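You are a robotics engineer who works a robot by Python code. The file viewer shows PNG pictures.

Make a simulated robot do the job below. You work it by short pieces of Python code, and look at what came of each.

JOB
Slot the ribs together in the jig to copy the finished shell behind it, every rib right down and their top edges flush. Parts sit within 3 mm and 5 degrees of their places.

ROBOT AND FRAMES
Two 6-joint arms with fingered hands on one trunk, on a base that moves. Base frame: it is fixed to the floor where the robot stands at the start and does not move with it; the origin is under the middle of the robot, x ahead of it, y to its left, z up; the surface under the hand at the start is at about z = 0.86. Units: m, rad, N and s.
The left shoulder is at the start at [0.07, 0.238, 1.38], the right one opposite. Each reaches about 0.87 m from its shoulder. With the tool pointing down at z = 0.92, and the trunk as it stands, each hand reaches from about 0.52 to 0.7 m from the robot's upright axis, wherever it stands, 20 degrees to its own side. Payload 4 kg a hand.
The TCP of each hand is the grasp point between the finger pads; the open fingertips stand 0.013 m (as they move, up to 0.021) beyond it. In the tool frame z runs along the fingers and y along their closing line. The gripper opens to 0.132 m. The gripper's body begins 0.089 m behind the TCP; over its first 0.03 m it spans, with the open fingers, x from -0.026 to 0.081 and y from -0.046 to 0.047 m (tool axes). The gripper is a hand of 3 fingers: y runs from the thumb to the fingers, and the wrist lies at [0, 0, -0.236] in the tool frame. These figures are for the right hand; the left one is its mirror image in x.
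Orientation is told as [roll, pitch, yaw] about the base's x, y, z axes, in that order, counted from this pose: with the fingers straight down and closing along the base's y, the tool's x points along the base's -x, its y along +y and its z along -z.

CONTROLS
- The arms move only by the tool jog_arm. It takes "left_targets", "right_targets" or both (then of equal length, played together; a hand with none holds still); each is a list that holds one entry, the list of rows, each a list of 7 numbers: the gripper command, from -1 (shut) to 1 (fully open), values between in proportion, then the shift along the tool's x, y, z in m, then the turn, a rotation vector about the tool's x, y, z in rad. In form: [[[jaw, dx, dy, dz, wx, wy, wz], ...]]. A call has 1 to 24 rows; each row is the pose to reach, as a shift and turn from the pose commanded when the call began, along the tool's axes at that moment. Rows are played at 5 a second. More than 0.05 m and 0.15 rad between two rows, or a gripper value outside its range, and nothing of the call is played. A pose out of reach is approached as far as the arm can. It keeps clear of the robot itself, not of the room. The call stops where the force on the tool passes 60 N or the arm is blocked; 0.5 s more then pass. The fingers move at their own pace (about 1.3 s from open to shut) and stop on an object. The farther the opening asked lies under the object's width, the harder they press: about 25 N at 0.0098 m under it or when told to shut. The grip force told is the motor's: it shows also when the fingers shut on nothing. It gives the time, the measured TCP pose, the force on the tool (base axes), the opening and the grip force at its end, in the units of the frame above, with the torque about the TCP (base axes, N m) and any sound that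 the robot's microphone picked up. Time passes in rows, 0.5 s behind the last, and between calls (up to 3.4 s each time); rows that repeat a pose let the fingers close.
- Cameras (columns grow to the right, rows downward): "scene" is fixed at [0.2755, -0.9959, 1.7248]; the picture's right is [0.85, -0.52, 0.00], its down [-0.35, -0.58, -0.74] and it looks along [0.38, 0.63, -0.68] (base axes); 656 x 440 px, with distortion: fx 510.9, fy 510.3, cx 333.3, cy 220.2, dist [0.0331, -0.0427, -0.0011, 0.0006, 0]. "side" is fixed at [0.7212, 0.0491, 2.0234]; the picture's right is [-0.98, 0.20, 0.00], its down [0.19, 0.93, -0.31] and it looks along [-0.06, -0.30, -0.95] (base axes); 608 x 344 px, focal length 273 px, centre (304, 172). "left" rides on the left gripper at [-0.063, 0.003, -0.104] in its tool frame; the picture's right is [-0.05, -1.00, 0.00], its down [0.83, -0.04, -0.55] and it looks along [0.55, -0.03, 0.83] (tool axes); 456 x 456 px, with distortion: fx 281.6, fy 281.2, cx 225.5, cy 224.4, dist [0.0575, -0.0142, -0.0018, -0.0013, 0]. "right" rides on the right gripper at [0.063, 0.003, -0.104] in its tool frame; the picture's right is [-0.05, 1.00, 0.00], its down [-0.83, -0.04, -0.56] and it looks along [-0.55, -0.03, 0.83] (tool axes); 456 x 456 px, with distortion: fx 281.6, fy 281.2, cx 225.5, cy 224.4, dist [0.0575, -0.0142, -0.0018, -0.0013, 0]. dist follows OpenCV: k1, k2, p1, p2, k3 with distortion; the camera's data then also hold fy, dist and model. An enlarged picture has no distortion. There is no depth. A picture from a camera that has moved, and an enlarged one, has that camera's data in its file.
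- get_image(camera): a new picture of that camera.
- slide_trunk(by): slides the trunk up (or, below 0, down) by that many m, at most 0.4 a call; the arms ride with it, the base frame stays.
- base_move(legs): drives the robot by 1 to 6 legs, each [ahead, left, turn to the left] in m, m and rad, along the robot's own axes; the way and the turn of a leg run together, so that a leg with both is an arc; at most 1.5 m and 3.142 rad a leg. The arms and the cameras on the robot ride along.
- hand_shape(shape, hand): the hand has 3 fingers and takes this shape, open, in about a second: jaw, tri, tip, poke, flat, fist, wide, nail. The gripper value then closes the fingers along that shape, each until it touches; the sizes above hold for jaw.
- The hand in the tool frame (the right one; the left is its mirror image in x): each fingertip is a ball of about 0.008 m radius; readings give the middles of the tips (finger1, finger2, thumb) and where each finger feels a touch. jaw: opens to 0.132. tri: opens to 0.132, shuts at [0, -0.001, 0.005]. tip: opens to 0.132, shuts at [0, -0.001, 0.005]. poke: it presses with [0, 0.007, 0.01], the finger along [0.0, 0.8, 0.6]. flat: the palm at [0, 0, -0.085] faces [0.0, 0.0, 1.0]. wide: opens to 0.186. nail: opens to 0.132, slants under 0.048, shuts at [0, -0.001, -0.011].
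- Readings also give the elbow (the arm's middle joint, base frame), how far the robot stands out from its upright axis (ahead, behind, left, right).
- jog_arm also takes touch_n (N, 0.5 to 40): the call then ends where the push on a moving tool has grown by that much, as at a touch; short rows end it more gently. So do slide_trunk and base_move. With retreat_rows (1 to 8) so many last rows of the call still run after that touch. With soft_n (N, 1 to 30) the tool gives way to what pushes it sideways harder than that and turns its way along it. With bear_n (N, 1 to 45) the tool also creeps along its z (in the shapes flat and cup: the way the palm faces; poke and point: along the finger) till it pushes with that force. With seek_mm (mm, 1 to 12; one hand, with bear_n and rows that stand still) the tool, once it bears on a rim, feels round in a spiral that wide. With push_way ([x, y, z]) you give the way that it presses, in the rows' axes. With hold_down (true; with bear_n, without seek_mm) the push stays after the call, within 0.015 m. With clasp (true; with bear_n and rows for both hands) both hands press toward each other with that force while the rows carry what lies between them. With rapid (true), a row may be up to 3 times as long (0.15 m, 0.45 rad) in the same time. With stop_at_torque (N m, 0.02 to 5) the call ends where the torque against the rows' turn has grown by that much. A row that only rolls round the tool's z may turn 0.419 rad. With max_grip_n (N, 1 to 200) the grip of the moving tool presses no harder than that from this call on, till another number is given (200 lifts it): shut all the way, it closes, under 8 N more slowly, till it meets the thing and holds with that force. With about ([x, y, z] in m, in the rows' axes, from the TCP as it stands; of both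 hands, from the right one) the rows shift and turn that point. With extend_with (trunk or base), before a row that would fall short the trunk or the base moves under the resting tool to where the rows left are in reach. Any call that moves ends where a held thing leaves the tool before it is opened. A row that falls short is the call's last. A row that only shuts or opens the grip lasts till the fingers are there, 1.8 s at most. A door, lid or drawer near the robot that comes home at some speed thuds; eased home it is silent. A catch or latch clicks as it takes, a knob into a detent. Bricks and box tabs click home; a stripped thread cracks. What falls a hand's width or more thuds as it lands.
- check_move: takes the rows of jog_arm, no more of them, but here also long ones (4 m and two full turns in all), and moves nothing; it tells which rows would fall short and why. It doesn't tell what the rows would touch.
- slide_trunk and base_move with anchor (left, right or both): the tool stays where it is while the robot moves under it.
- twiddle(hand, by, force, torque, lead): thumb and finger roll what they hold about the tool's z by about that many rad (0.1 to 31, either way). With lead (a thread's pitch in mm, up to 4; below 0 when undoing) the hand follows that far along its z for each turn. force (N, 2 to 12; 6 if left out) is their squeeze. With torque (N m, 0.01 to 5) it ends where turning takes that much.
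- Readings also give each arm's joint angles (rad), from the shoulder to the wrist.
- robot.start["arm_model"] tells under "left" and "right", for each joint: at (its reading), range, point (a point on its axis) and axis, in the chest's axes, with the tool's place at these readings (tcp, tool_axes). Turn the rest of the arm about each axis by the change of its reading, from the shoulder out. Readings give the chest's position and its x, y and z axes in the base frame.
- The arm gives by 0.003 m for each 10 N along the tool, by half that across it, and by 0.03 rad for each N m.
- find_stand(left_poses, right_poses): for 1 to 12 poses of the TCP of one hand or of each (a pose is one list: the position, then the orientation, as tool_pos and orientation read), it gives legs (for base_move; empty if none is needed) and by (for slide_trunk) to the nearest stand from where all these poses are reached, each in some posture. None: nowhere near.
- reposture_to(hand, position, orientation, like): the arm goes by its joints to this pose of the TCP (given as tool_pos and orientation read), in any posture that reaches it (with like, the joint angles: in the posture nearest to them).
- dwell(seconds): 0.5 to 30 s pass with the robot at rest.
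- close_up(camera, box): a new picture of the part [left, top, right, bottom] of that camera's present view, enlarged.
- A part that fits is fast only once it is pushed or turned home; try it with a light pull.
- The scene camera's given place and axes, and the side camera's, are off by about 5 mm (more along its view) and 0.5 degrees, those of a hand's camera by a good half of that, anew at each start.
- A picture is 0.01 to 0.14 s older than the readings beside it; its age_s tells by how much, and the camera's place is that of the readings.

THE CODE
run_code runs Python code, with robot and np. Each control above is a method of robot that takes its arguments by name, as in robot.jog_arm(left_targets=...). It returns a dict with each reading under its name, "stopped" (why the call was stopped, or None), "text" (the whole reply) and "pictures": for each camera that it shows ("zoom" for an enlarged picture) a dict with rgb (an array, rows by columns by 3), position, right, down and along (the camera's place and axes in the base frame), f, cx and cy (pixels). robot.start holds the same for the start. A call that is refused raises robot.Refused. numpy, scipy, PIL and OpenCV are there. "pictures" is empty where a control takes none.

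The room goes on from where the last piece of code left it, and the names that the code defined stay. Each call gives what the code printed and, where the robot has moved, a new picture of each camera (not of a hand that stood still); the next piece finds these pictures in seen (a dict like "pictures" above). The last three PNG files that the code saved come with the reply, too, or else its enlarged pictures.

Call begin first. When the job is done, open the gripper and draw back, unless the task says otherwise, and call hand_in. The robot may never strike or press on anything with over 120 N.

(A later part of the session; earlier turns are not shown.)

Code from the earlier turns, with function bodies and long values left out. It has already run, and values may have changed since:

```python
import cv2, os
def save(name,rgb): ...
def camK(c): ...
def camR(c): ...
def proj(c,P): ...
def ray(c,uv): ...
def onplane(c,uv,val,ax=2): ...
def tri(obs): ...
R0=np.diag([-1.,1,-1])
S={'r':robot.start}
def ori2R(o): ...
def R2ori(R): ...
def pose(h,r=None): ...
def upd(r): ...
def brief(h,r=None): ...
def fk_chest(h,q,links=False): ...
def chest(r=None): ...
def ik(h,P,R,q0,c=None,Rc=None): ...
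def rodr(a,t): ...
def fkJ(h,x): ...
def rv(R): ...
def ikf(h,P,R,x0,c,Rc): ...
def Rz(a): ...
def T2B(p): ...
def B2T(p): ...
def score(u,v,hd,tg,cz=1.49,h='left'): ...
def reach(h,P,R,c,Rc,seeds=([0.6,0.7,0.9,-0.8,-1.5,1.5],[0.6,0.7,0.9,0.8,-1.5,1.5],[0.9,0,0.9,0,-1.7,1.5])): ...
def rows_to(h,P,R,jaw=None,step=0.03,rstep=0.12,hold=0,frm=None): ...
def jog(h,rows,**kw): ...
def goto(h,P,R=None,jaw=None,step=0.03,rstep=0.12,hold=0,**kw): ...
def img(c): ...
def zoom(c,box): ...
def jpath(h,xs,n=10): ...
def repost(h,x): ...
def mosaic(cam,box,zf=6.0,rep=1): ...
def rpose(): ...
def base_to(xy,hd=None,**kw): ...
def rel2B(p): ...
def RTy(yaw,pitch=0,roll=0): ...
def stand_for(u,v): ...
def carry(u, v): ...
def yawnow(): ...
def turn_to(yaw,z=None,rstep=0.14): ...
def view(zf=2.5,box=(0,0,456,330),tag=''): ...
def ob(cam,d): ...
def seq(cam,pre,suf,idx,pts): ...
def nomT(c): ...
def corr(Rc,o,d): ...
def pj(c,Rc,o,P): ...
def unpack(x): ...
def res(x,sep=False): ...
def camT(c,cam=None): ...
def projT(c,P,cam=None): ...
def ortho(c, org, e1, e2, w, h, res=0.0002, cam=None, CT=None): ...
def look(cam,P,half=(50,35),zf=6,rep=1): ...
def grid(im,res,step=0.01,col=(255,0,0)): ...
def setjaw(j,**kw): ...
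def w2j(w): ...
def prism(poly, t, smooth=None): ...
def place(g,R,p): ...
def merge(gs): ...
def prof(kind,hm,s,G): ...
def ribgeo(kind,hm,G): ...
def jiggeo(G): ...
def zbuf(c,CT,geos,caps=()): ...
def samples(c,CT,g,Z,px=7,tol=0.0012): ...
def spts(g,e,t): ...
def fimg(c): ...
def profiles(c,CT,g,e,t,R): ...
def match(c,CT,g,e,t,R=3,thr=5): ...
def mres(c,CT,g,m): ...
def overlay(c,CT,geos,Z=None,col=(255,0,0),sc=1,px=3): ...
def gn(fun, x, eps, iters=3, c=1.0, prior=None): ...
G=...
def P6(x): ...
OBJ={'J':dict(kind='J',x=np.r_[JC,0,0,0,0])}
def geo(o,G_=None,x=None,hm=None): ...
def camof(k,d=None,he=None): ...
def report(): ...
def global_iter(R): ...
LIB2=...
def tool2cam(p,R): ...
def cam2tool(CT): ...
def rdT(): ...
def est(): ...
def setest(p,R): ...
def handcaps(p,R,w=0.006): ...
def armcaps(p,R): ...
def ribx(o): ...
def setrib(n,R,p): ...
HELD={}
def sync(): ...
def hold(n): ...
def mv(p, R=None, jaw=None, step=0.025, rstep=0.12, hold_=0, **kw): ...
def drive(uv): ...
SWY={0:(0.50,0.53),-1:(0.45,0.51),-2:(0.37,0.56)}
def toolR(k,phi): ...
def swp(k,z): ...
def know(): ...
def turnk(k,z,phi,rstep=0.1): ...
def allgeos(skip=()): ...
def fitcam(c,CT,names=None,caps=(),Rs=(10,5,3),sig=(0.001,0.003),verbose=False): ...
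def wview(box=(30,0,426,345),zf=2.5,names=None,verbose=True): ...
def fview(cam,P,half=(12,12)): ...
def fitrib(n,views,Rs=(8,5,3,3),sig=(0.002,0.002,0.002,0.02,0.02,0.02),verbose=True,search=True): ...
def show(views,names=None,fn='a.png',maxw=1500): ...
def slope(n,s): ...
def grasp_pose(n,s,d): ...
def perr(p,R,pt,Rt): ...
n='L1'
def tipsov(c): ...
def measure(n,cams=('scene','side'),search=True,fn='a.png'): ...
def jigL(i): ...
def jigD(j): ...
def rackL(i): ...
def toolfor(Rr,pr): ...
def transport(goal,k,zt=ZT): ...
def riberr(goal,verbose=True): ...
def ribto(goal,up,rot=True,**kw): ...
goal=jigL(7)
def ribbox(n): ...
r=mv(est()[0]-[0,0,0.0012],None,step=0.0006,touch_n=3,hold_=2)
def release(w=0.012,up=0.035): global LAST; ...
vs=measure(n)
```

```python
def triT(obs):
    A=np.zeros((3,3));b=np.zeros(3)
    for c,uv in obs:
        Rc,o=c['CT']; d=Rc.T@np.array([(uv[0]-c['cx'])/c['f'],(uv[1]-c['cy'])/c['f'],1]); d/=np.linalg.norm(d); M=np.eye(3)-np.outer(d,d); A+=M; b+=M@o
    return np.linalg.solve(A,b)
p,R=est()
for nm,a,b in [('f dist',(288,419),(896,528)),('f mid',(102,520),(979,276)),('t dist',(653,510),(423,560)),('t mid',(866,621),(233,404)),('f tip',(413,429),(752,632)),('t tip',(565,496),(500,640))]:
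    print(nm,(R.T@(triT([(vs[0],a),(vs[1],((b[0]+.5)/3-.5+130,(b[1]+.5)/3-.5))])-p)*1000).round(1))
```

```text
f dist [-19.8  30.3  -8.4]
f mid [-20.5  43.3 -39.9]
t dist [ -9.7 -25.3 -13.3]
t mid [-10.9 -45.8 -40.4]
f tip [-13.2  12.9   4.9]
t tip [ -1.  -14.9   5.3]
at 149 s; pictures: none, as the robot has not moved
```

```python
LIB3=r'''
def fingercaps(w):
    a=(w-0.012)/2; cs=[]
    for x in (-0.012,0.012):
        pts=[(x,0.0138+a,0.005),(x,0.0305+a,-0.0084),(x,0.0435+a,-0.040),(x*1.2,0.03,-0.085)]
        cs+=[(np.array(A),np.array(B),r) for A,B,r in zip(pts[:-1],pts[1:],(0.008,0.0088,0.0105))]
        cs.append((np.array((x,0.0165+a,0.0135)),np.array((x,0.031+a,0.0)),0.0015))
    pts=[(0,-0.0152-a,0.004),(0,-0.0253-a,-0.0133),(0,-0.0458-a,-0.0404),(0,-0.032,-0.085)]
    cs+=[(np.array(A),np.array(B),r) for A,B,r in zip(pts[:-1],pts[1:],(0.009,0.0095,0.011))]
    return cs
def handcaps(p,R,w=0.006): return [(p+R@a,p+R@b,r+0.0025) for a,b,r in fingercaps(w) if r>0.002]
def clearance(p,R,w,skip=()):
    P=[];rr=[]
    for a,b,r in fingercaps(w):
        t=np.linspace(0,1,25)[:,None]; P.append(p+(a+(b-a)*t)@R.T); rr.append(np.full(25,r))
    P=np.vstack(P); rr=np.concatenate(rr); out={}
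    for n,o in OBJ.items():
        if n=='J' or n in skip: continue
        Rr,pr=ribx(o); Q=(P-pr)@Rr; L=G[o['kind']+'L']/2
        d=np.c_[np.abs(Q[:,0])-L,np.abs(Q[:,1])-0.003,(Q[:,2]-prof(o['kind'],o['hm'],Q[:,0],G))*0.975]
        dist=np.linalg.norm(np.maximum(d,0),axis=1)+np.minimum(d.max(1),0)-rr
        if dist.min()<0.012: out[n]=round(float(dist.min()*1000),1)
    return out
def grasp_pose(n,s,d,flip=False):
    o=OBJ[n]; Rr,pr=ribx(o); phi=slope(n,s); Rt=rodr([0,1,0],-phi)@(Rz(np.pi) if flip else np.eye(3))@R0
    return pr+Rr@(np.array([s,0,prof(o['kind'],o['hm'],s,G)])+Rt[:,2]*(d-0.0045)),Rr@Rt
def kof(R):
    y=np.arctan2(-R[0,1],R[1,1]); return int(np.round((y if y<1.2 else y-2*np.pi)/(np.pi/2)))
def swp(k,z,phi=0.22):
    # stand-relative TCP place that keeps the wrist in its good spot
    k0=int(np.floor(k)); f=k-k0; xy=np.array(SWY[k0])*(1-f)+(np.array(SWY[k0+1])*f if f>0 else 0)
    p=B2T(rel2B(np.r_[xy,z]))
    if phi<0: p+=Rz(k*np.pi/2)@[0.236*(np.sin(phi)-np.sin(0.22))*0.85,0,0]
    return p
def turnk(k,z,phi,rstep=0.1):
    k0=np.clip(np.round(know()),-2,0); ph0=np.arcsin(-est()[1][2,0]); n=int(max(1,abs(k-k0)*2))
    for i in range(1,n+1):
        kk=k0+(k-k0)*i/n; ph=ph0+(phi-ph0)*i/n; r=mv(swp(kk,z,ph),toolR(kk,ph),rstep=rstep); assert 'bad' not in r
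def approach(n,s=0.021,d=0.007,w=0.011,flip=False,off=0.0):
    pg,Rg=grasp_pose(n,s,d,flip); k=kof(Rg); pg=pg+Rg[:,1]*off
    cl=clearance(pg,Rg,w); print('clearance at grasp',cl); assert min(cl.values())>0.5
    p,R=est(); z=1.065
    if p[2]<z-0.002: r=mv([p[0],p[1],z],None,step=0.015); assert 'bad' not in r
    setjaw(w2j(w)); turnk(k,z,np.arcsin(-Rg[2,0])); drive(pg[:2])
    r=mv([pg[0],pg[1],z],Rg); assert 'bad' not in r
    r=mv(pg+[0,0,0.036],Rg,step=0.012,touch_n=4); assert 'bad' not in r
    c=wview(); print(perr(*est(),pg,Rg))
    r=mv(pg+[0,0,0.017],Rg,step=0.008,touch_n=4); assert 'bad' not in r
    for i in range(4):
        c=wview(); e=Rg.T@(est()[0]-pg-[0,0,0.017]); er=Rg.T@rv(est()[1]@Rg.T); print(perr(*est(),pg,Rg))
        if abs(e[1])<0.0007 and abs(er[2])<0.008: break
        mv(pg+[0,0,0.017],Rg if np.abs(er).max()>0.006 else None)
    return pg,Rg
def grab(n,pg,Rg):
    r=mv(pg,None,step=0.005,touch_n=3); assert 'bad' not in r
    c=wview(); print(perr(*est(),pg,Rg),clearance(*est(),S['r']['left_width']))
    e=est()[0]-pg
    if abs(e[2])>0.0011 or abs(e@Rg[:,1])>0.0008:
        mv(est()[0]-e*0.8,None,touch_n=3); c=wview(); print(perr(*est(),pg,Rg))
    r=setjaw(-1); brief('left'); print(r.get('left_touch'))
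    assert r['left_finger_force']>15 and r['left_width']>0.0008 and len(r['left_touch'])>=3
    hold(n)
    r=mv(est()[0]+[0,0,0.028],None,step=0.006); brief('left'); assert 'bad' not in r
    return measure(n,cams=('scene',))
def seat(goal,hover=0.0175,zoff=0.0,tol=(0.0009,0.0008),fn='a.png'):
    n=HELD['n']
    r=ribto(goal,0.035,step=0.012,touch_n=4); assert 'bad' not in r
    vs=measure(n,fn=fn); riberr(goal)
    for i in range(6):
        r=ribto(goal,hover,step=0.006,touch_n=4); assert 'bad' not in r
        vs=measure(n,fn=fn); dp,dr=riberr(goal)
        if abs(dp[1])+abs(dr[2])*0.12<tol[0] and abs(dp[0])<tol[1] and abs(dr[0])<0.01 and abs(dr[1])<0.008: break
    else: raise RuntimeError('not aligned')
    pt,Rt=toolfor(goal[0],goal[1]); print('clearance seated',clearance(pt,Rt,0.010,skip=[n]))
    r=ribto(goal,zoff-0.0003,rot=False,step=0.003,touch_n=5); brief('left')
    vs=measure(n,fn=fn); return riberr(goal)
def finish(goal,w=0.010):
    n=HELD['n']
    r=mv(est()[0]-[0,0,0.001],None,step=0.0005,touch_n=2.5,hold_=2); print(r.get('left_mean force'))
    release(w); vs=measure(n); return riberr(goal)
'''
exec(LIB3)
def jigL(i):
    R,p=P6(OBJ['J']['x']); return R@Rz(-np.pi/2),p+R@[(i-3.5)*0.03,0,0.0005]
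def jigD(j):
    R,p=P6(OBJ['J']['x']); return R,p+R@[0,-(j-4.5)*0.03,0.0005]
n='L4'; pg,Rg=approach(n,d=0.008); vs=grab(n,pg,Rg)
```

```text
clearance at grasp {'L4': 2.3, 'L5': 1.1}
 cam left n 2422 / 2494 med 0.27 inl 0.85 d [-3.   0.1 -0.  -1.8 -0.2 -4.5]
('dp', array([-0.02,  2.93, 35.95]), 'dr', array([-1.8, -1.9, -4.1]))
 cam left n 2179 / 2231 med 0.27 inl 0.85 d [ 0.7  0.1  0.5 -1.7 -0.1 -4.5]
('dp', array([-0.03, -0.77, 16.49]), 'dr', array([-1.7, -1.8, -4.1]))
 cam left n 2296 / 2350 med 0.28 inl 0.84 d [ 0.2 -0.3  0.1  0.   0.2  0.2]
('dp', array([ 0.28, -0.13, 16.83]), 'dr', array([-1.4, -1.7, -4. ]))
 cam left n 2221 / 2264 med 0.32 inl 0.82 d [-0.6  0.1 -0.   2.1 -3.   4. ]
('dp', array([-0.34,  0.25,  0.16]), 'dr', array([-2.8,  0.4,  0.9])) {'L4': 3.2, 'L5': 0.6}
left p [0.7347, 0.1135, 0.9798] o [-0.002, -0.194, -0.225] F [0.7, -0.1, 0.7] T [0.01, 0.02, -0.01] w 0.0039 g 24.6 stop None
[[-0.0118, 0.0035, 0.0041], [0.0121, 0.0043, 0.0051], [-0.0003, -0.0017, 0.0017]]
left p [0.7366, 0.1144, 1.0082] o [-0.002, -0.195, -0.225] F [0.4, -0.7, -0.4] T [-0.01, -0.01, 0.01] w 0.0038 g 24.9 stop None
 cam left n 1947 / 2010 med 0.27 inl 0.87 d [-0.3  0.4  0.3 -0.  -0.3  0. ]
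 fit L4 change [  0.5   0.7   0.3 -16.6  -2.4   0.7] sd [0.02 0.01 0.05 2.11 0.46 0.51]  left 317/328 med 0.21 inl 0.78; scene 809/827 med 0.45 inl 0.71;
 pose L4 [670.82 276.89 896.21 -16.42  -2.43   2.2 ]
at 170 s; pictures: scene, right, left, side, a.png
```

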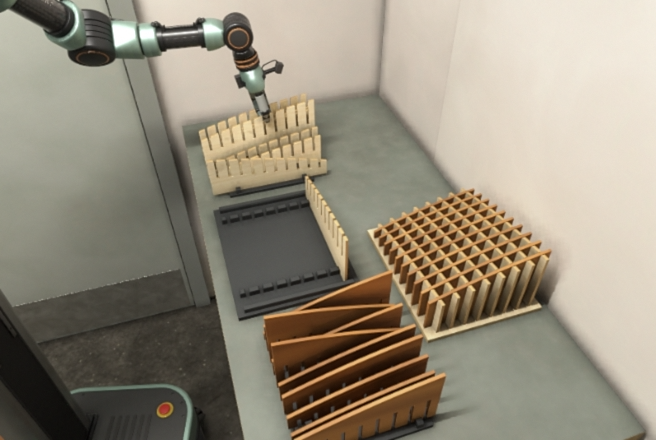

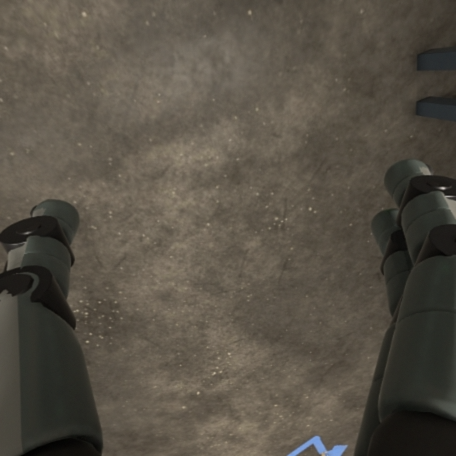

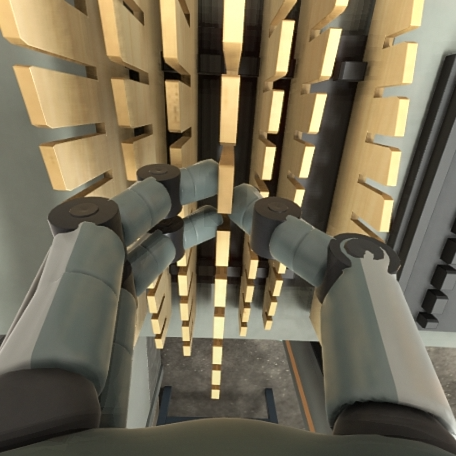

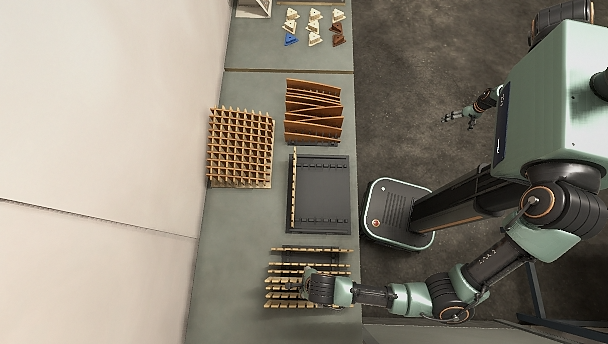

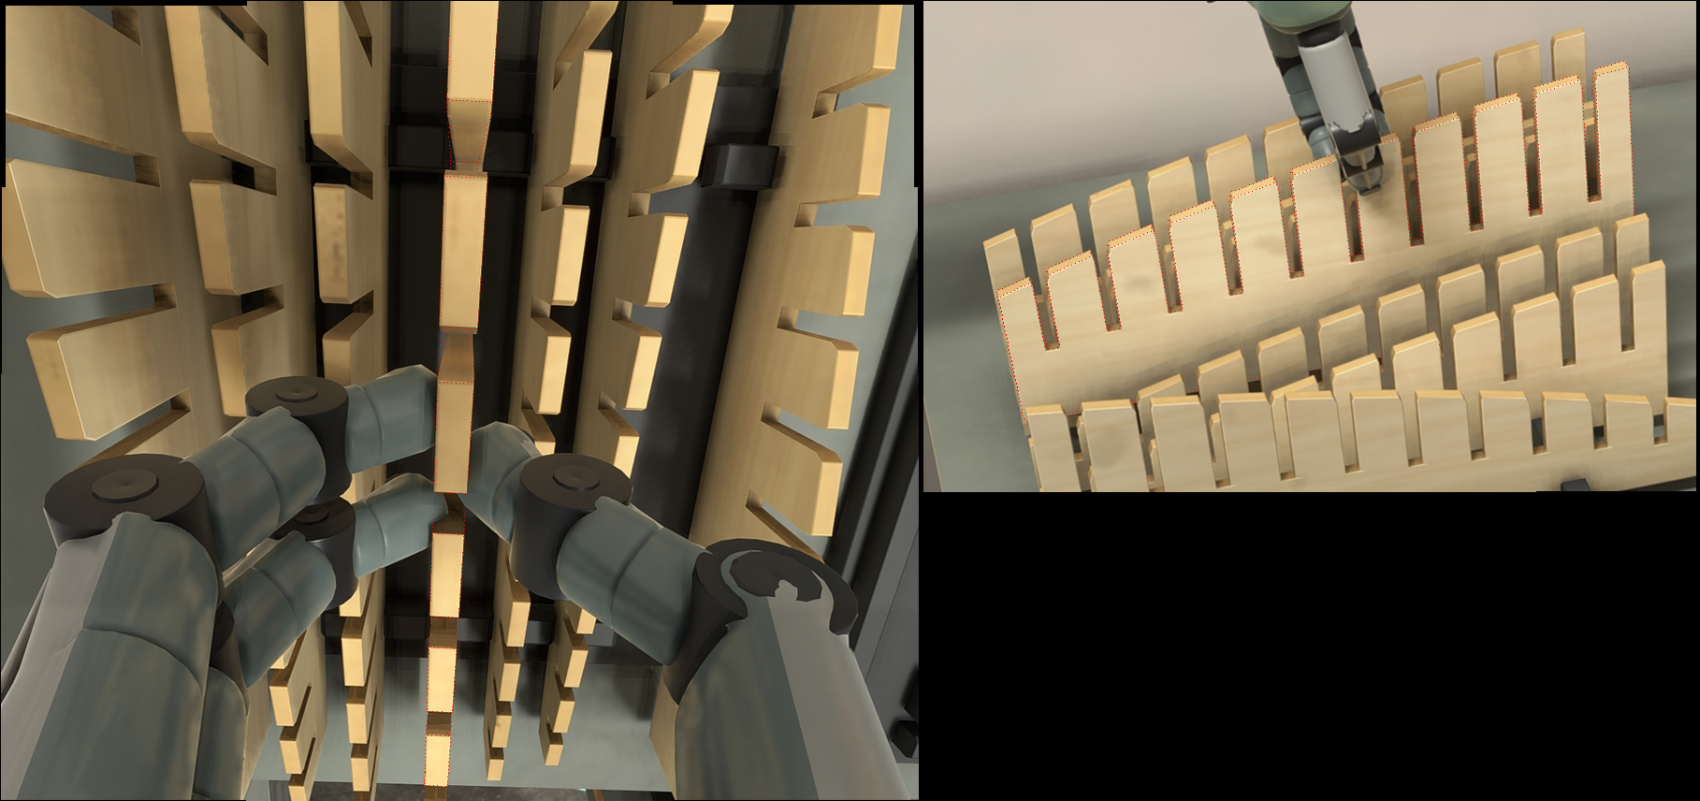

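```python
exec(LIB2[LIB2.index('def fitrib'):LIB2.index('def show')].replace('np.arange(-0.08,0.081,0.005)','np.arange(-0.14,0.141,0.005)'))
goal=jigL(5); transport(goal,-1); dp,dr=seat(goal)
```

```text
cam left n 928 / 966 med 0.27 inl 0.88 d [-1.6  1.8  0.4  0.5 -4.8 -0.2]
 fit L4 change [  0.2  -0.4  -0.  -20.4  12.6   2.5] sd [0.03 0.01 0.05 0.31 0.59 0.18]  left 314/314 med 0.17 inl 0.89; scene 547/552 med 0.28 inl 0.94; side 142/142 med 0.32 inl 0.69;
 pose L4 [683.28 -67.64 906.62  12.81  24.98   4.55]
 rib err along -3.19 lat -2.34 up 35.64 mm | lean -25.0 pitch 12.8 yaw 4.1 mrad
 cam left n 915 / 947 med 0.29 inl 0.88 d [-0.5 -0.3  0.4  1.9 -0.2 -2.8]
 fit L4 change [-0.   0.   0.  -0.8  0.7 -0.2] sd [0.02 0.01 0.05 0.31 0.61 0.17]  left 318/318 med 0.20 inl 0.91; scene 554/565 med 0.27 inl 0.88; side 153/153 med 0.27 inl 0.86;
 pose L4 [685.94 -70.44 888.19   2.59   2.12  -2.19]
 rib err along -0.39 lat 0.33 up 17.21 mm | lean -2.1 pitch 2.6 yaw -2.6 mrad
clearance seated {}
left p [0.6455, -0.244, 0.9841] o [0.034, -0.202, -1.809] F [-0.1, 0.1, -0.5] T [0.01, -0.01, 0.04] w 0.0032 g 24.9 stop None
 cam left n 767 / 798 med 0.29 inl 0.82 d [ 0.1  0.5 -0.4  0.3  0.  -0.1]
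 fit L4 change [-0.  -0.   0.   1.9 -2.8 -0.5] sd [0.03 0.01 0.06 0.33 0.64 0.17]  left 301/302 med 0.17 inl 0.91; scene 532/542 med 0.26 inl 0.83; side 136/136 med 0.35 inl 0.93;
 pose L4 [685.73 -70.79 871.17   0.03   0.23  -2.76]
 rib err along -0.03 lat 0.12 up 0.19 mm | lean -0.2 pitch 0.0 yaw -3.2 mrad
at 191 s; pictures: scene, right, left, side, a.png
```

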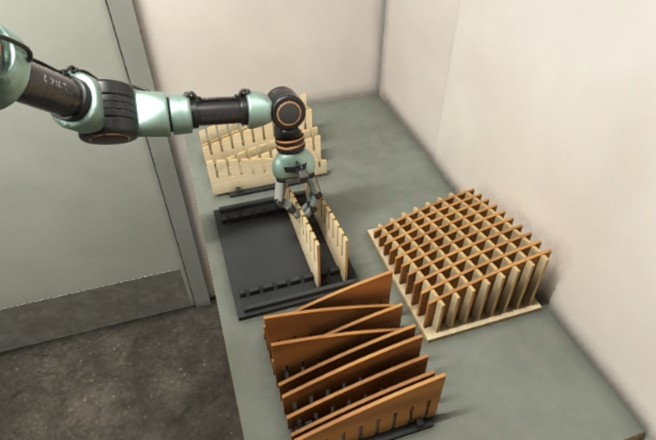

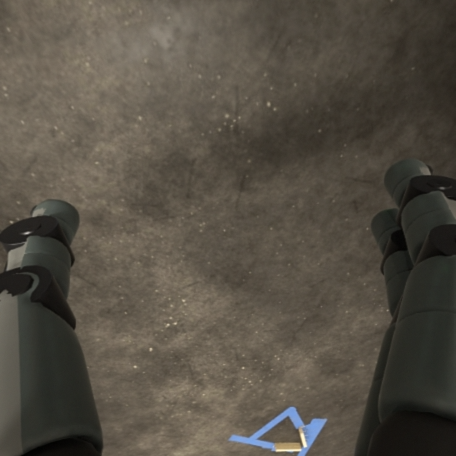

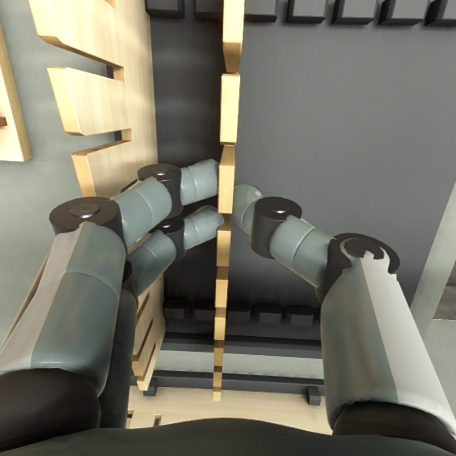

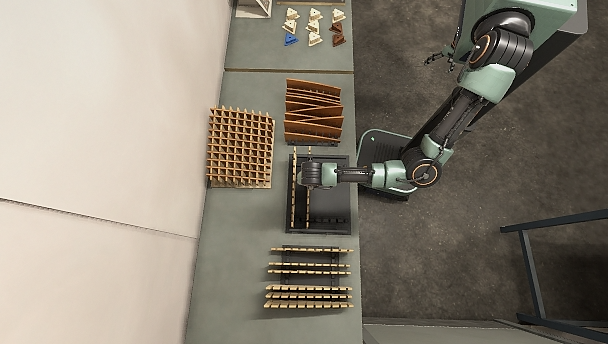

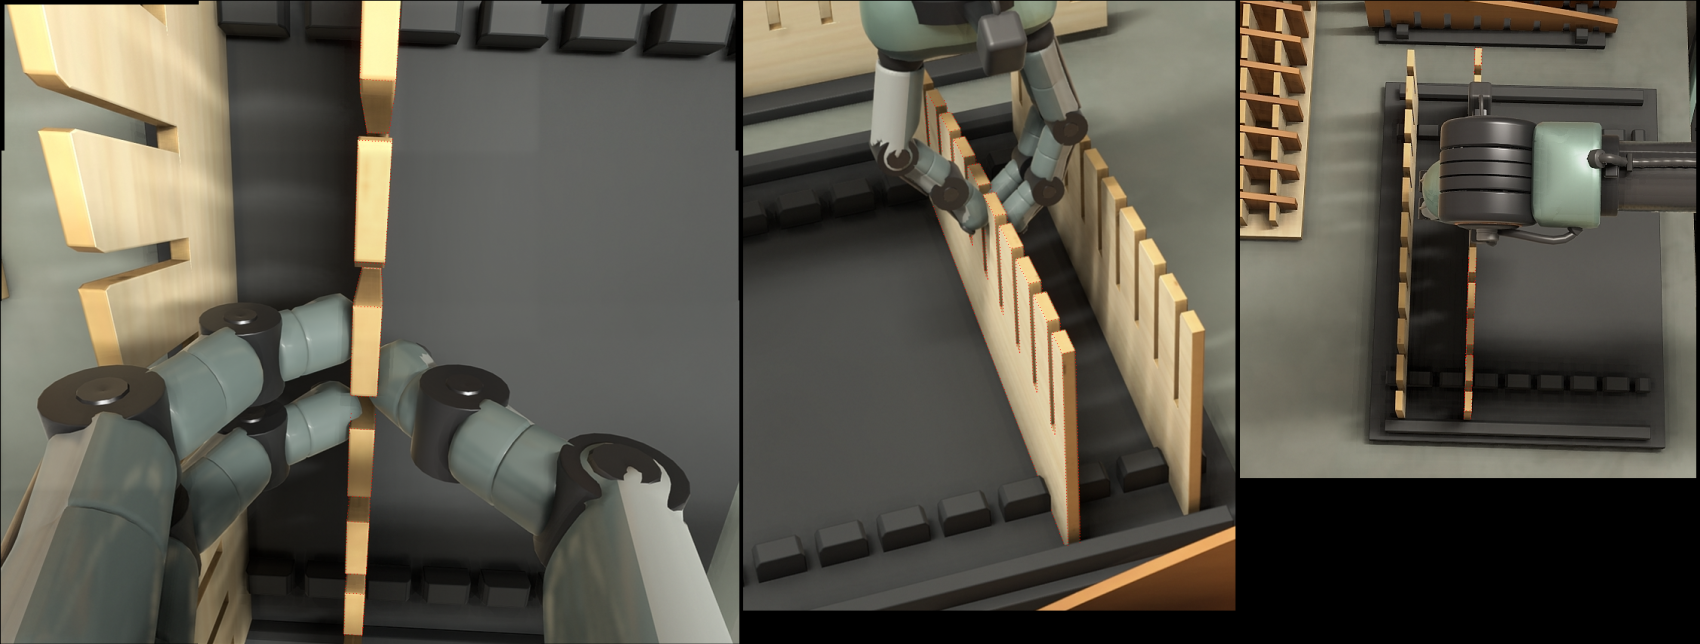

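```python
finish(goal)
for d in (0.006,0.007,0.008):
    for off in (0,0.0007): 
        pg,Rg=grasp_pose('L3',0.021,d); print(d,off,clearance(pg+Rg[:,1]*off,Rg,0.011))
```

```text
[0.23, 0.51, 1.11]
left p [0.6455, -0.2436, 0.9814] o [0.036, -0.203, -1.808] F [0.4, -1.2, 0.3] T [0.0, 0.0, 0.01] w 0.0107 g 0.1 stop None
 cam left n 1475 / 1511 med 0.27 inl 0.88 d [ 1.8  0.2 -0.2 -0.5  1.7  0.4]
 fit L4 change [ 0.1 -0.   1.2  0.3 -0.7  0.8] sd [0.04 0.01 0.07 0.27 0.56 0.15]  left 548/548 med 0.15 inl 0.97; scene 564/574 med 0.31 inl 0.90; side 142/142 med 0.35 inl 0.88;
 pose L4 [685.75 -70.99 871.34  -0.63  -0.09  -1.96]
 rib err along 0.17 lat 0.13 up 0.36 mm | lean 0.1 pitch -0.6 yaw -2.4 mrad
0.006 0 {'L2': 1.4, 'L3': 2.3, 'L5': 3.7}
0.006 0.0007 {'L2': 2.0, 'L3': 2.0, 'L5': 3.0}
0.007 0 {'L2': 0.9, 'L3': 2.3, 'L5': 3.3}
0.007 0.0007 {'L2': 1.5, 'L3': 2.0, 'L5': 2.6}
0.008 0 {'L2': 0.4, 'L3': 2.3, 'L5': 2.9}
0.008 0.0007 {'L2': 1.0, 'L3': 2.0, 'L5': 2.3}
at 195 s; pictures: scene, left, side, a.png
```

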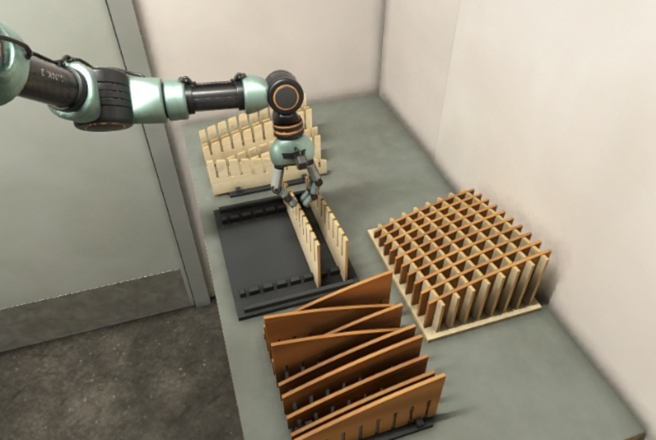

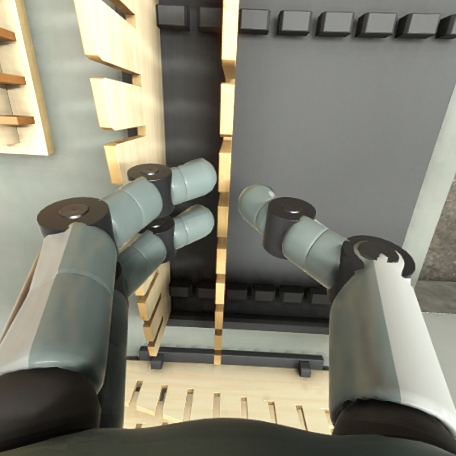

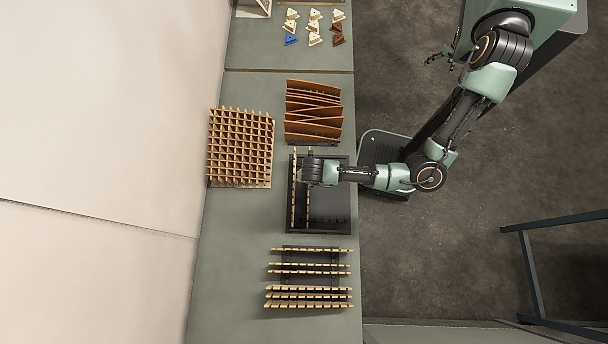

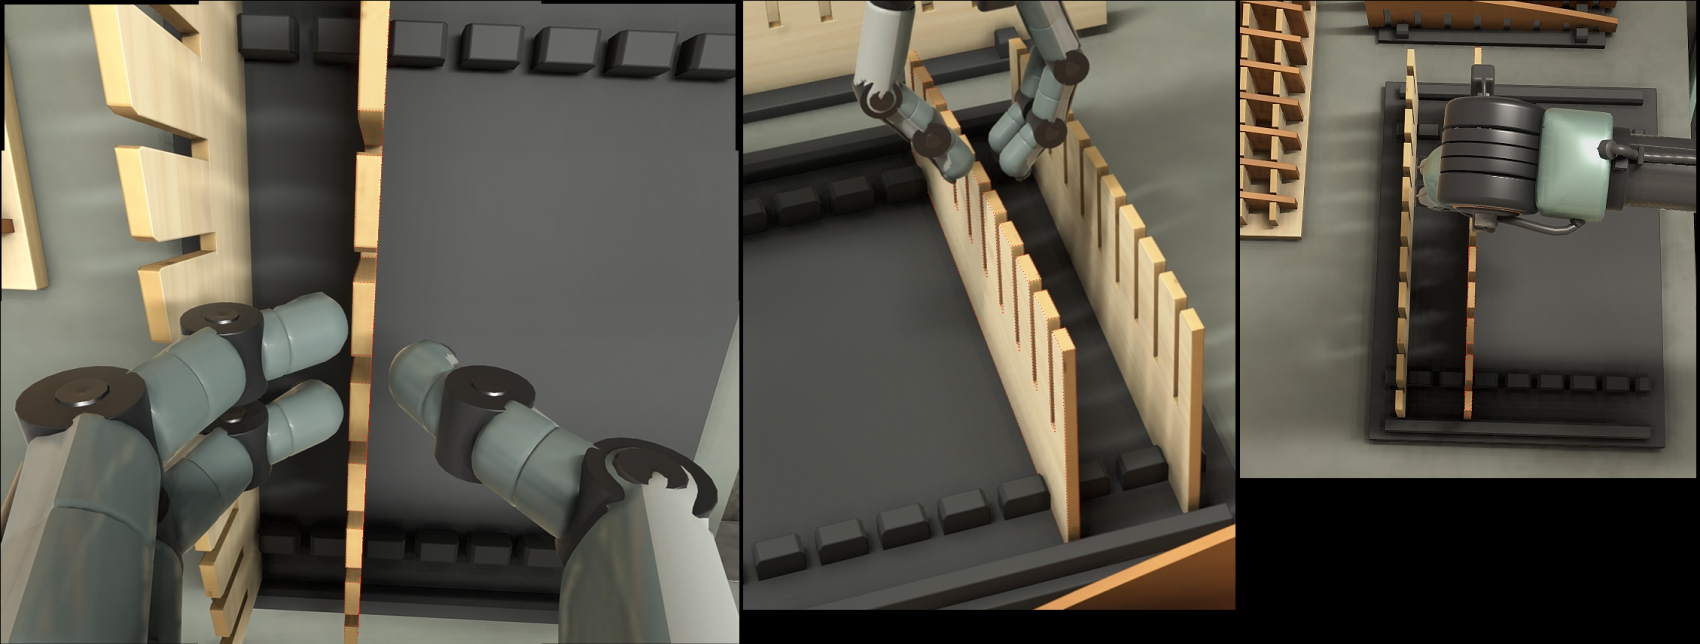

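```python
n='L3'; pg,Rg=approach(n,d=0.0072,off=0.0005); vs=grab(n,pg,Rg)
```

```text
clearance at grasp {'L2': 1.2, 'L3': 2.2, 'L5': 2.8}
 cam left n 1603 / 1669 med 0.29 inl 0.84 d [ 0.6 -1.5  0.6  4.5  1.9 -0.1]
('dp', array([ 0.61, -0.34, 35.08]), 'dr', array([ 1.5,  4.6, -0.8]))
 cam left n 1536 / 1610 med 0.34 inl 0.82 d [ 0.1  0.1 -0.9 -2.2 -0.7 -1.5]
('dp', array([ 0.52, -0.19, 17.83]), 'dr', array([-1.1, -2.3, -1.1]))
 cam left n 1372 / 1416 med 0.40 inl 0.71 d [-0.3 -0.2 -0.6  0.5 -0.1 -0.4]
('dp', array([0.32, 0.26, 0.54]), 'dr', array([-1.4, -1.7, -1.4])) {'L2': 1.3, 'L3': 2.4, 'L5': 2.2}
left p [0.7307, 0.0897, 0.9424] o [0.0, -0.197, -0.227] F [0.5, 0.0, 0.1] T [0.02, -0.03, 0.0] w 0.0043 g 25.8 stop None
[[-0.0114, 0.0028, 0.0039], [0.0116, 0.0028, 0.0039], [-0.0001, -0.0024, 0.0026]]
left p [0.7311, 0.0906, 0.9697] o [0.0, -0.197, -0.225] F [0.7, 0.2, -0.5] T [0.0, 0.01, 0.01] w 0.0043 g 25.3 stop None
 cam left n 1176 / 1250 med 0.30 inl 0.83 d [-0.7 -0.5  0.1 -0.5  0.  -0.1]
 fit L3 change [-0.2  0.9  0.7  5.1 14.9  9.2] sd [0.03 0.01 0.05 0.46 0.58 0.23]  left 435/449 med 0.33 inl 0.84; scene 555/584 med 0.52 inl 0.65;
 pose L3 [669.84 252.71 896.66   5.33  14.35  10.12]
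at 216 s; pictures: scene, right, left, side, a.png
```

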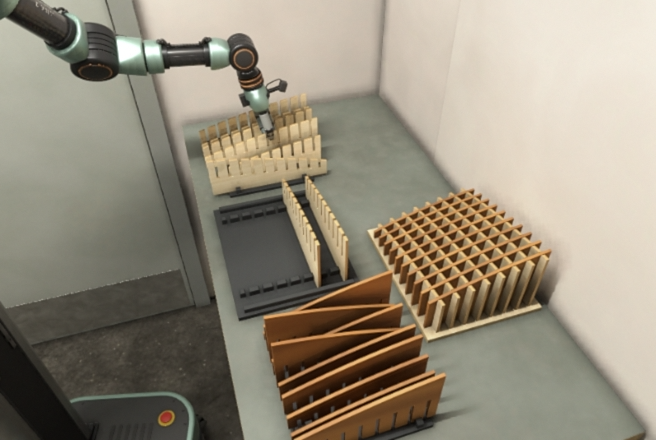

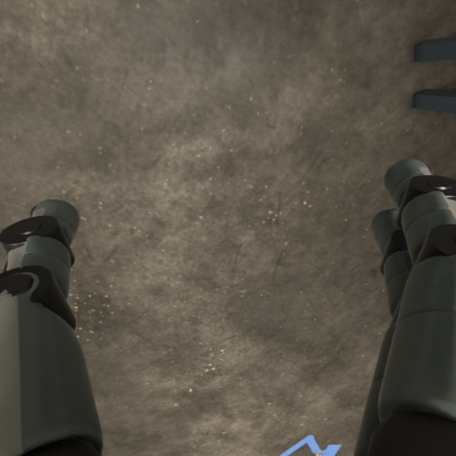

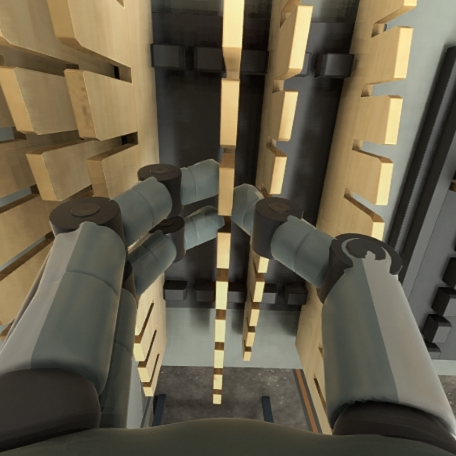

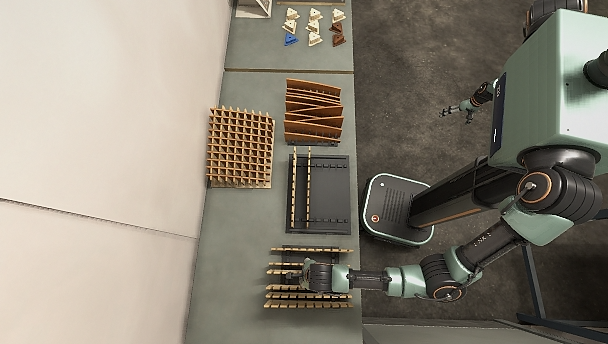

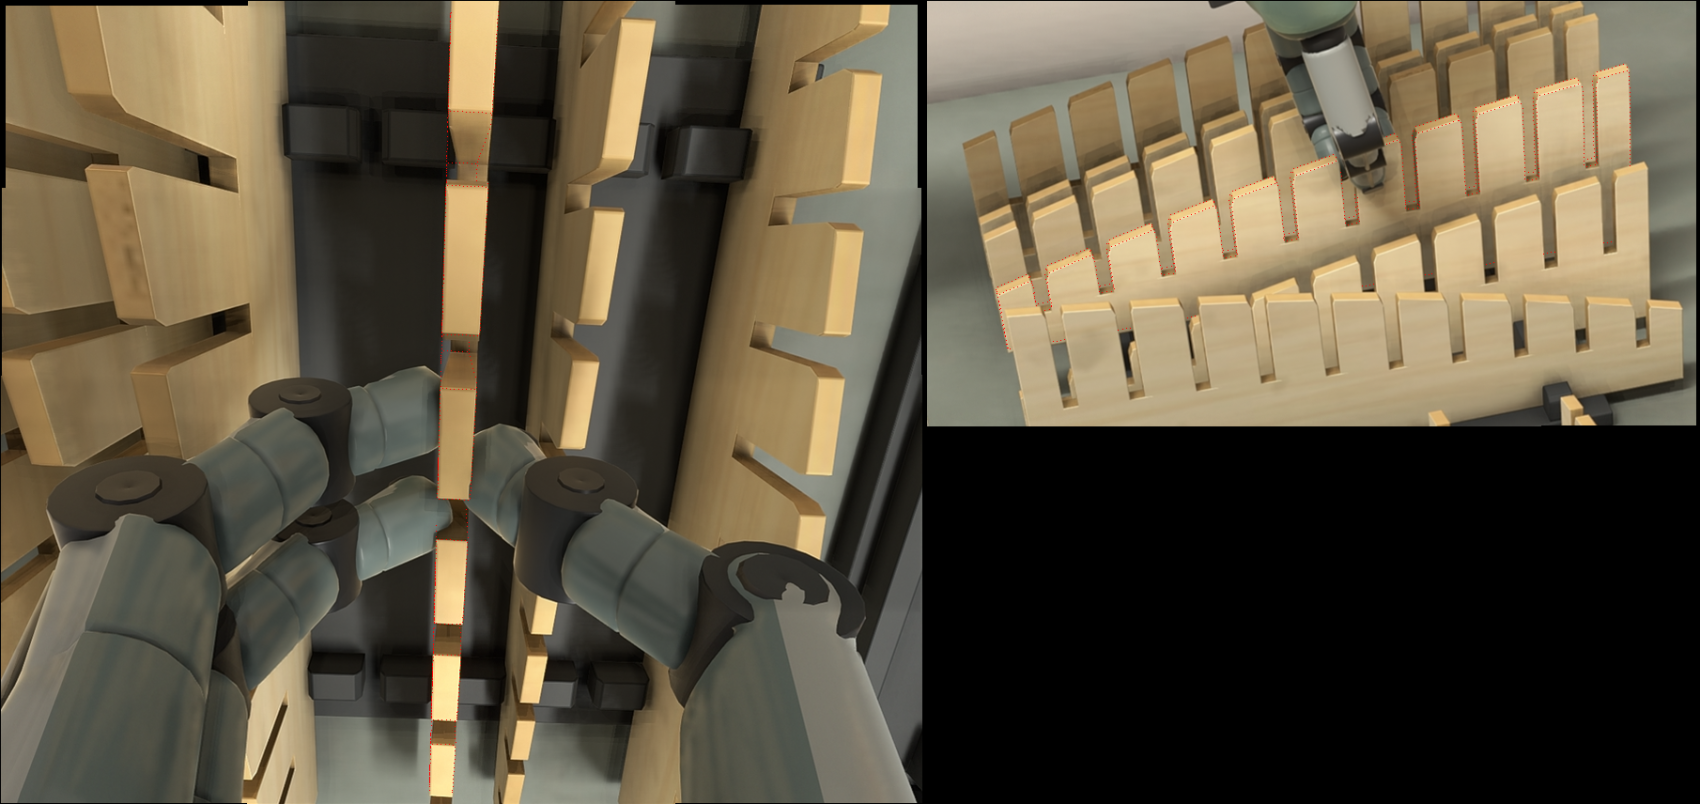

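```python
def put(goal,k,**kw):
    transport(goal,k); dp,dr=seat(goal,**kw)
    assert abs(dp[2])<0.0012 and abs(dr[0])<0.02 and abs(dr[1])<0.006,'not seated'
    return finish(goal)
put(jigL(2),-1)
```

```text
cam left n 648 / 687 med 0.24 inl 0.89 d [-1.2  1.7  0.9 -1.9 -1.1 -2.8]
 fit L3 change [  0.1  -0.7   0.  -41.1   2.3  -7.7] sd [0.03 0.01 0.06 0.47 0.72 0.18]  left 293/293 med 0.16 inl 0.89; scene 440/455 med 0.27 inl 0.88; side 124/124 med 0.28 inl 0.86;
 pose L3 [593.01 -69.22 905.75   0.27  43.07  -9.52]
 rib err along -1.65 lat -2.61 up 34.78 mm | lean -43.1 pitch 0.3 yaw -10.0 mrad
 cam left n 512 / 532 med 0.23 inl 0.88 d [-0.6  0.2  0.7  2.9 -0.7 -1.6]
 fit L3 change [-0.   0.1 -0.1 -1.2 -0.7 -2.9] sd [0.03 0.01 0.06 0.47 0.78 0.19]  left 295/295 med 0.21 inl 0.89; scene 415/427 med 0.27 inl 0.89; side 136/137 med 0.21 inl 0.90;
 pose L3 [596.01 -69.91 888.02   2.16   2.54  -3.61]
 rib err along -0.96 lat 0.40 up 17.05 mm | lean -2.5 pitch 2.2 yaw -4.1 mrad
 cam left n 543 / 563 med 0.26 inl 0.89 d [-0.5 -0.1  0.6 -1.1  2.5  5.9]
 fit L3 change [-0.  -0.  -0.  -0.5  0.1 -0.1] sd [0.03 0.01 0.06 0.46 0.77 0.19]  left 292/292 med 0.19 inl 0.91; scene 418/430 med 0.20 inl 0.92; side 142/144 med 0.28 inl 0.93;
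 pose L3 [596.64 -70.89 887.83  -0.9   -3.98   4.88]
 rib err along 0.02 lat 1.03 up 16.85 mm | lean 4.0 pitch -0.9 yaw 4.4 mrad
 cam left n 561 / 579 med 0.26 inl 0.88 d [-0.1 -1.  -0.7  1.7 -3.3 -5.7]
 fit L3 change [-0.  -0.  -0.  -0.7  0.3 -0.2] sd [0.03 0.01 0.06 0.46 0.77 0.19]  left 292/292 med 0.18 inl 0.90; scene 416/427 med 0.16 inl 0.91; side 137/137 med 0.28 inl 0.92;
 pose L3 [594.97 -71.73 888.83   1.89   5.93  -3.79]
 rib err along 0.86 lat -0.65 up 17.85 mm | lean -5.9 pitch 1.9 yaw -4.2 mrad
 cam left n 530 / 554 med 0.25 inl 0.89 d [ 0.3  0.4 -0.1 -1.   0.3  4.9]
 fit L3 change [-0.   0.   0.1 -0.1 -0.6 -0.1] sd [0.03 0.01 0.06 0.46 0.78 0.19]  left 294/294 med 0.18 inl 0.89; scene 421/435 med 0.18 inl 0.92; side 139/145 med 0.30 inl 0.92;
 pose L3 [595.46 -70.77 888.75  -1.66  -1.97   4.78]
 rib err along -0.10 lat -0.15 up 17.77 mm | lean 2.0 pitch -1.7 yaw 4.3 mrad
clearance seated {}
left p [0.5595, -0.2254, 0.944] o [0.045, -0.218, -1.8] F [0.2, 0.5, 1.9] T [0.0, 0.01, 0.0] w 0.0035 g 24.8 stop None
 cam left n 293 / 298 med 0.11 inl 0.94 d [ 0.2 -0.6 -0.7 -1.   0.6 -0.1]
 fit L3 change [ 0.   0.   0.   2.8  3.6 -1.4] sd [0.03 0.01 0.06 0.49 0.8  0.2 ]  left 291/291 med 0.16 inl 0.91; scene 386/396 med 0.18 inl 0.90; side 139/139 med 0.26 inl 0.93;
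 pose L3 [595.78 -71.66 871.2    0.97  -5.33   3.02]
 rib err along 0.79 lat 0.17 up 0.22 mm | lean 5.3 pitch 1.0 yaw 2.6 mrad
[0.32, -1.2, 2.23]
left p [0.5593, -0.2253, 0.9432] o [0.043, -0.215, -1.799] F [1.6, -0.7, 0.1] T [-0.01, -0.02, 0.01] w 0.0082 g 0.1 stop None
 cam left n 963 / 1002 med 0.30 inl 0.83 d [ 1.7 -0.5  0.2  1.   2.8  1.6]
 fit L3 change [ 0.2  0.   1.1 -0.3 -1.   0.5] sd [0.04 0.01 0.08 0.52 0.63 0.19]  left 394/395 med 0.29 inl 0.87; scene 464/471 med 0.62 inl 0.56; side 145/145 med 0.23 inl 0.89;
 pose L3 [595.79 -71.94 871.31  -0.06  -5.05   3.53]
 rib err along 1.08 lat 0.18 up 0.34 mm | lean 5.1 pitch -0.1 yaw 3.1 mrad
at 244 s; pictures: scene, right, left, side, a.png
```

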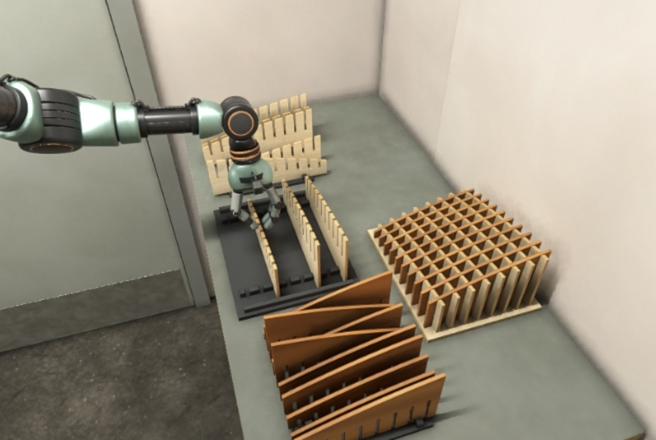

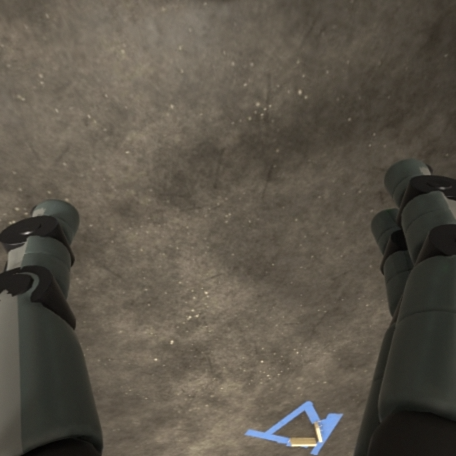

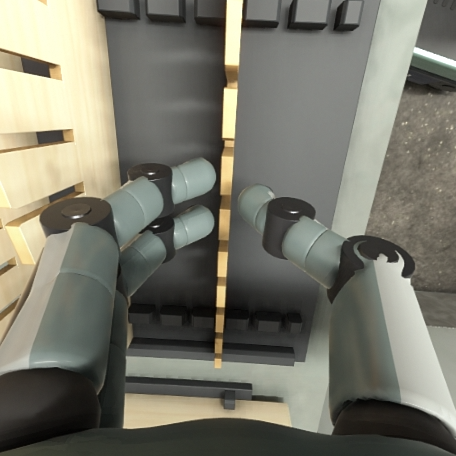

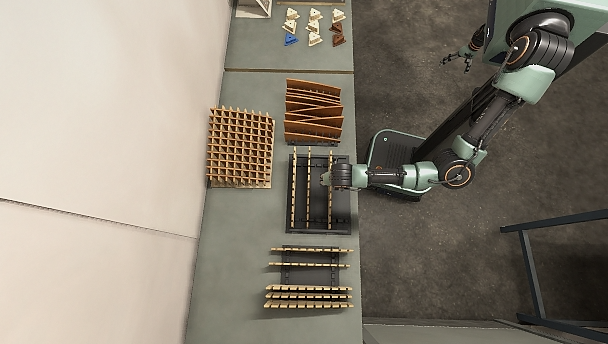

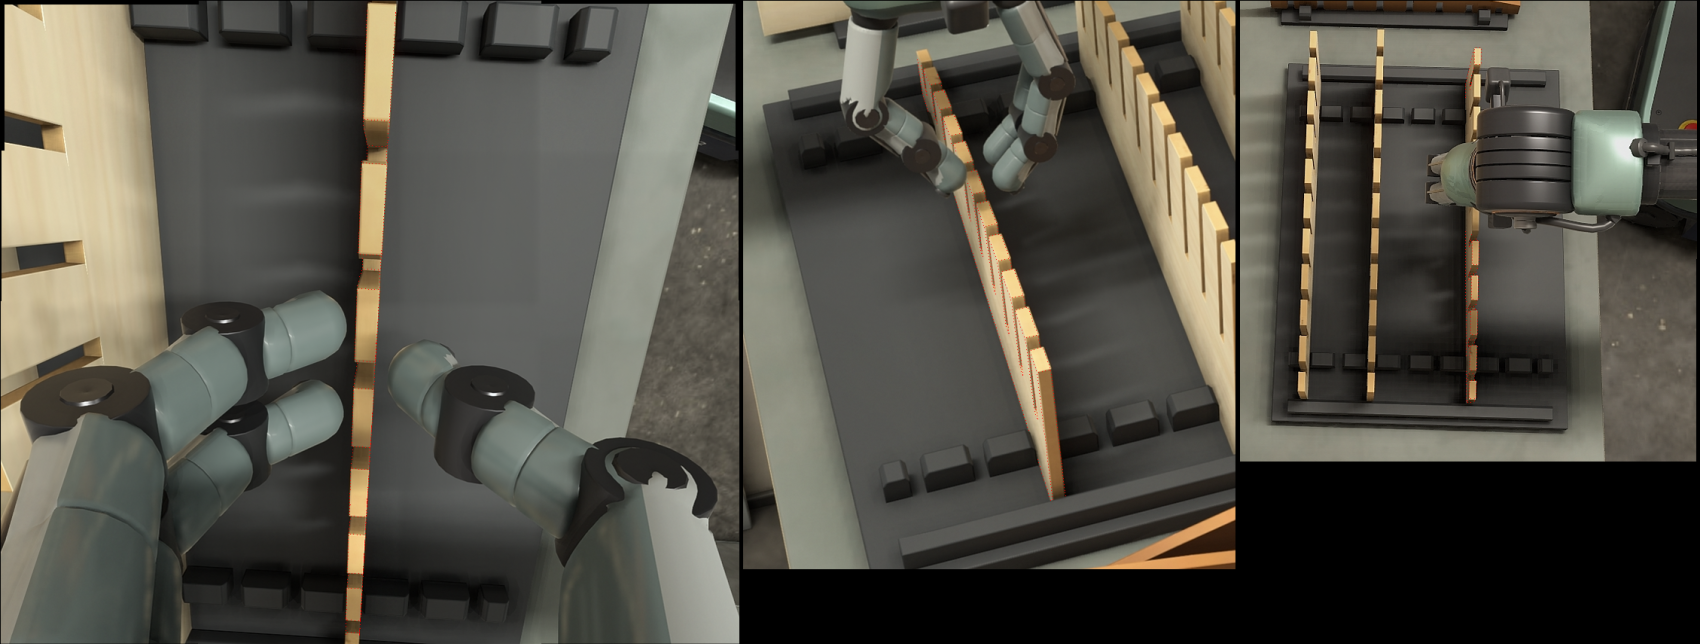

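```python
def nudge(goal,up,gain=1.0,rtol=0.005,**kw):
    # move the held rib toward the goal; leave small turn errors alone, as the wrist has about that much play
    Rr,pr=ribx(OBJ[HELD['n']]); Rg,pg=goal; dp,dr=riberr(goal,False)
    keep=np.where(np.abs(dr)<rtol,dr,np.sign(dr)*np.minimum(0.002,np.abs(dr)))
    t=np.r_[dp[:2]*(1-gain),up]
    return mv(*toolfor(Rg@cv2.Rodrigues(keep)[0],pg+Rg@t),**kw)
def seat(goal,hover=0.0175,tol=(0.0012,0.0008),fn='a.png',fine=True):
    n=HELD['n']
    r=ribto(goal,0.035,step=0.012,touch_n=4); assert 'bad' not in r
    vs=measure(n,fn=fn); riberr(goal)
    for i in range(6):
        r=nudge(goal,hover,gain=1 if i==0 else 0.7,step=0.006,touch_n=4); assert 'bad' not in r
        vs=measure(n,fn=fn); dp,dr=riberr(goal)
        if abs(dp[1])+abs(dr[2])*0.12<tol[0] and abs(dp[0])<tol[1] and abs(dr[0])<0.01 and abs(dr[1])<0.008: break
    else: raise RuntimeError('not aligned')
    pt,Rt=toolfor(goal[0],goal[1]); cl=clearance(pt,Rt,0.011,skip=[n]); print('clearance seated',cl); assert min(list(cl.values())+[9])>0
    if fine:
        r=nudge(goal,0.0035,gain=0.7,rtol=1,step=0.003,touch_n=5); assert 'bad' not in r
        for i in range(3):
            vs=measure(n,fn=fn); dp,dr=riberr(goal)
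            if abs(dp[0])<0.0005: break
            r=nudge(goal,0.003-0.0005*i,gain=0.6,rtol=1,step=0.003,touch_n=5)
    r=nudge(goal,-0.0003,gain=0.5,rtol=1,step=0.002,touch_n=5); brief('left')
    vs=measure(n,fn=fn); return riberr(goal)
def snap(n,z):
    x=OBJ[n]['x']
    if np.abs(x[3:5]).max()<0.008:
        Rr,pr=P6(x); c=pr+Rr@[0,0,OBJ[n]['hm']*0.8]; x[3:5]=0; x[:2]=c[:2]; x[2]=0.5*(x[2]+z)
def finish(goal,w=0.011):
    n=HELD['n']
    r=mv(est()[0]-[0,0,0.0008],None,step=0.0004,hold_=1); print(r.get('left_mean force'))
    release(w); vs=measure(n); e=riberr(goal); snap(n,goal[1][2]); return e
for k_ in ('L1','L3','L4'): snap(k_,0.871)
n='L2'; pg,Rg=approach(n,s=0.021,d=0.008,w=0.012); vs=grab(n,pg,Rg)
```

```text
clearance at grasp {'L0': 9.2, 'L2': 2.8}
 cam left n 1081 / 1178 med 0.35 inl 0.77 d [-3.4 -2.7  0.6  4.4 -4.3 -3.1]
('dp', array([ 1.56,  2.95, 34.59]), 'dr', array([-5.4,  4.2, -1.2]))
 cam left n 943 / 1020 med 0.31 inl 0.82 d [-0.2  0.   0.2  2.3  2.9  0.8]
('dp', array([-0.39,  0.5 , 16.95]), 'dr', array([ 2.8,  2.4, -0.4]))
 cam left n 808 / 870 med 0.19 inl 0.92 d [-0.6  0.4  0.2 -2.2  0.2  1. ]
('dp', array([-0.25,  0.6 , -0.16]), 'dr', array([3.5, 0.2, 0.4])) {'L0': 9.2, 'L2': 2.9}
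left p [0.7246, 0.0621, 0.9297] o [0.005, -0.193, -0.226] F [-0.2, -0.3, 0.0] T [0.04, -0.02, -0.02] w 0.0024 g 24.8 stop None
[[-0.0117, 0.0023, 0.0056], [0.0123, 0.0016, 0.0048], [0.0006, -0.0036, 0.0027]]
left p [0.7224, 0.0623, 0.9588] o [0.005, -0.193, -0.228] F [-0.1, 0.0, -1.4] T [-0.03, 0.02, -0.01] w 0.0024 g 24.7 stop None
 cam left n 651 / 724 med 0.27 inl 0.83 d [ 0.1  0.3  0.3  2.7 -0.6 -2.1]
 fit L2 change [ -0.4  -0.2   0.3 -27.2   9.2  -3. ] sd [0.03 0.01 0.05 1.17 0.53 0.32]  left 293/295 med 0.15 inl 0.90; scene 507/518 med 0.31 inl 0.80;
 pose L2 [668.79 221.85 896.6  -26.81  11.92  -3.45]
at 265 s; pictures: scene, right, left, side, a.png
```

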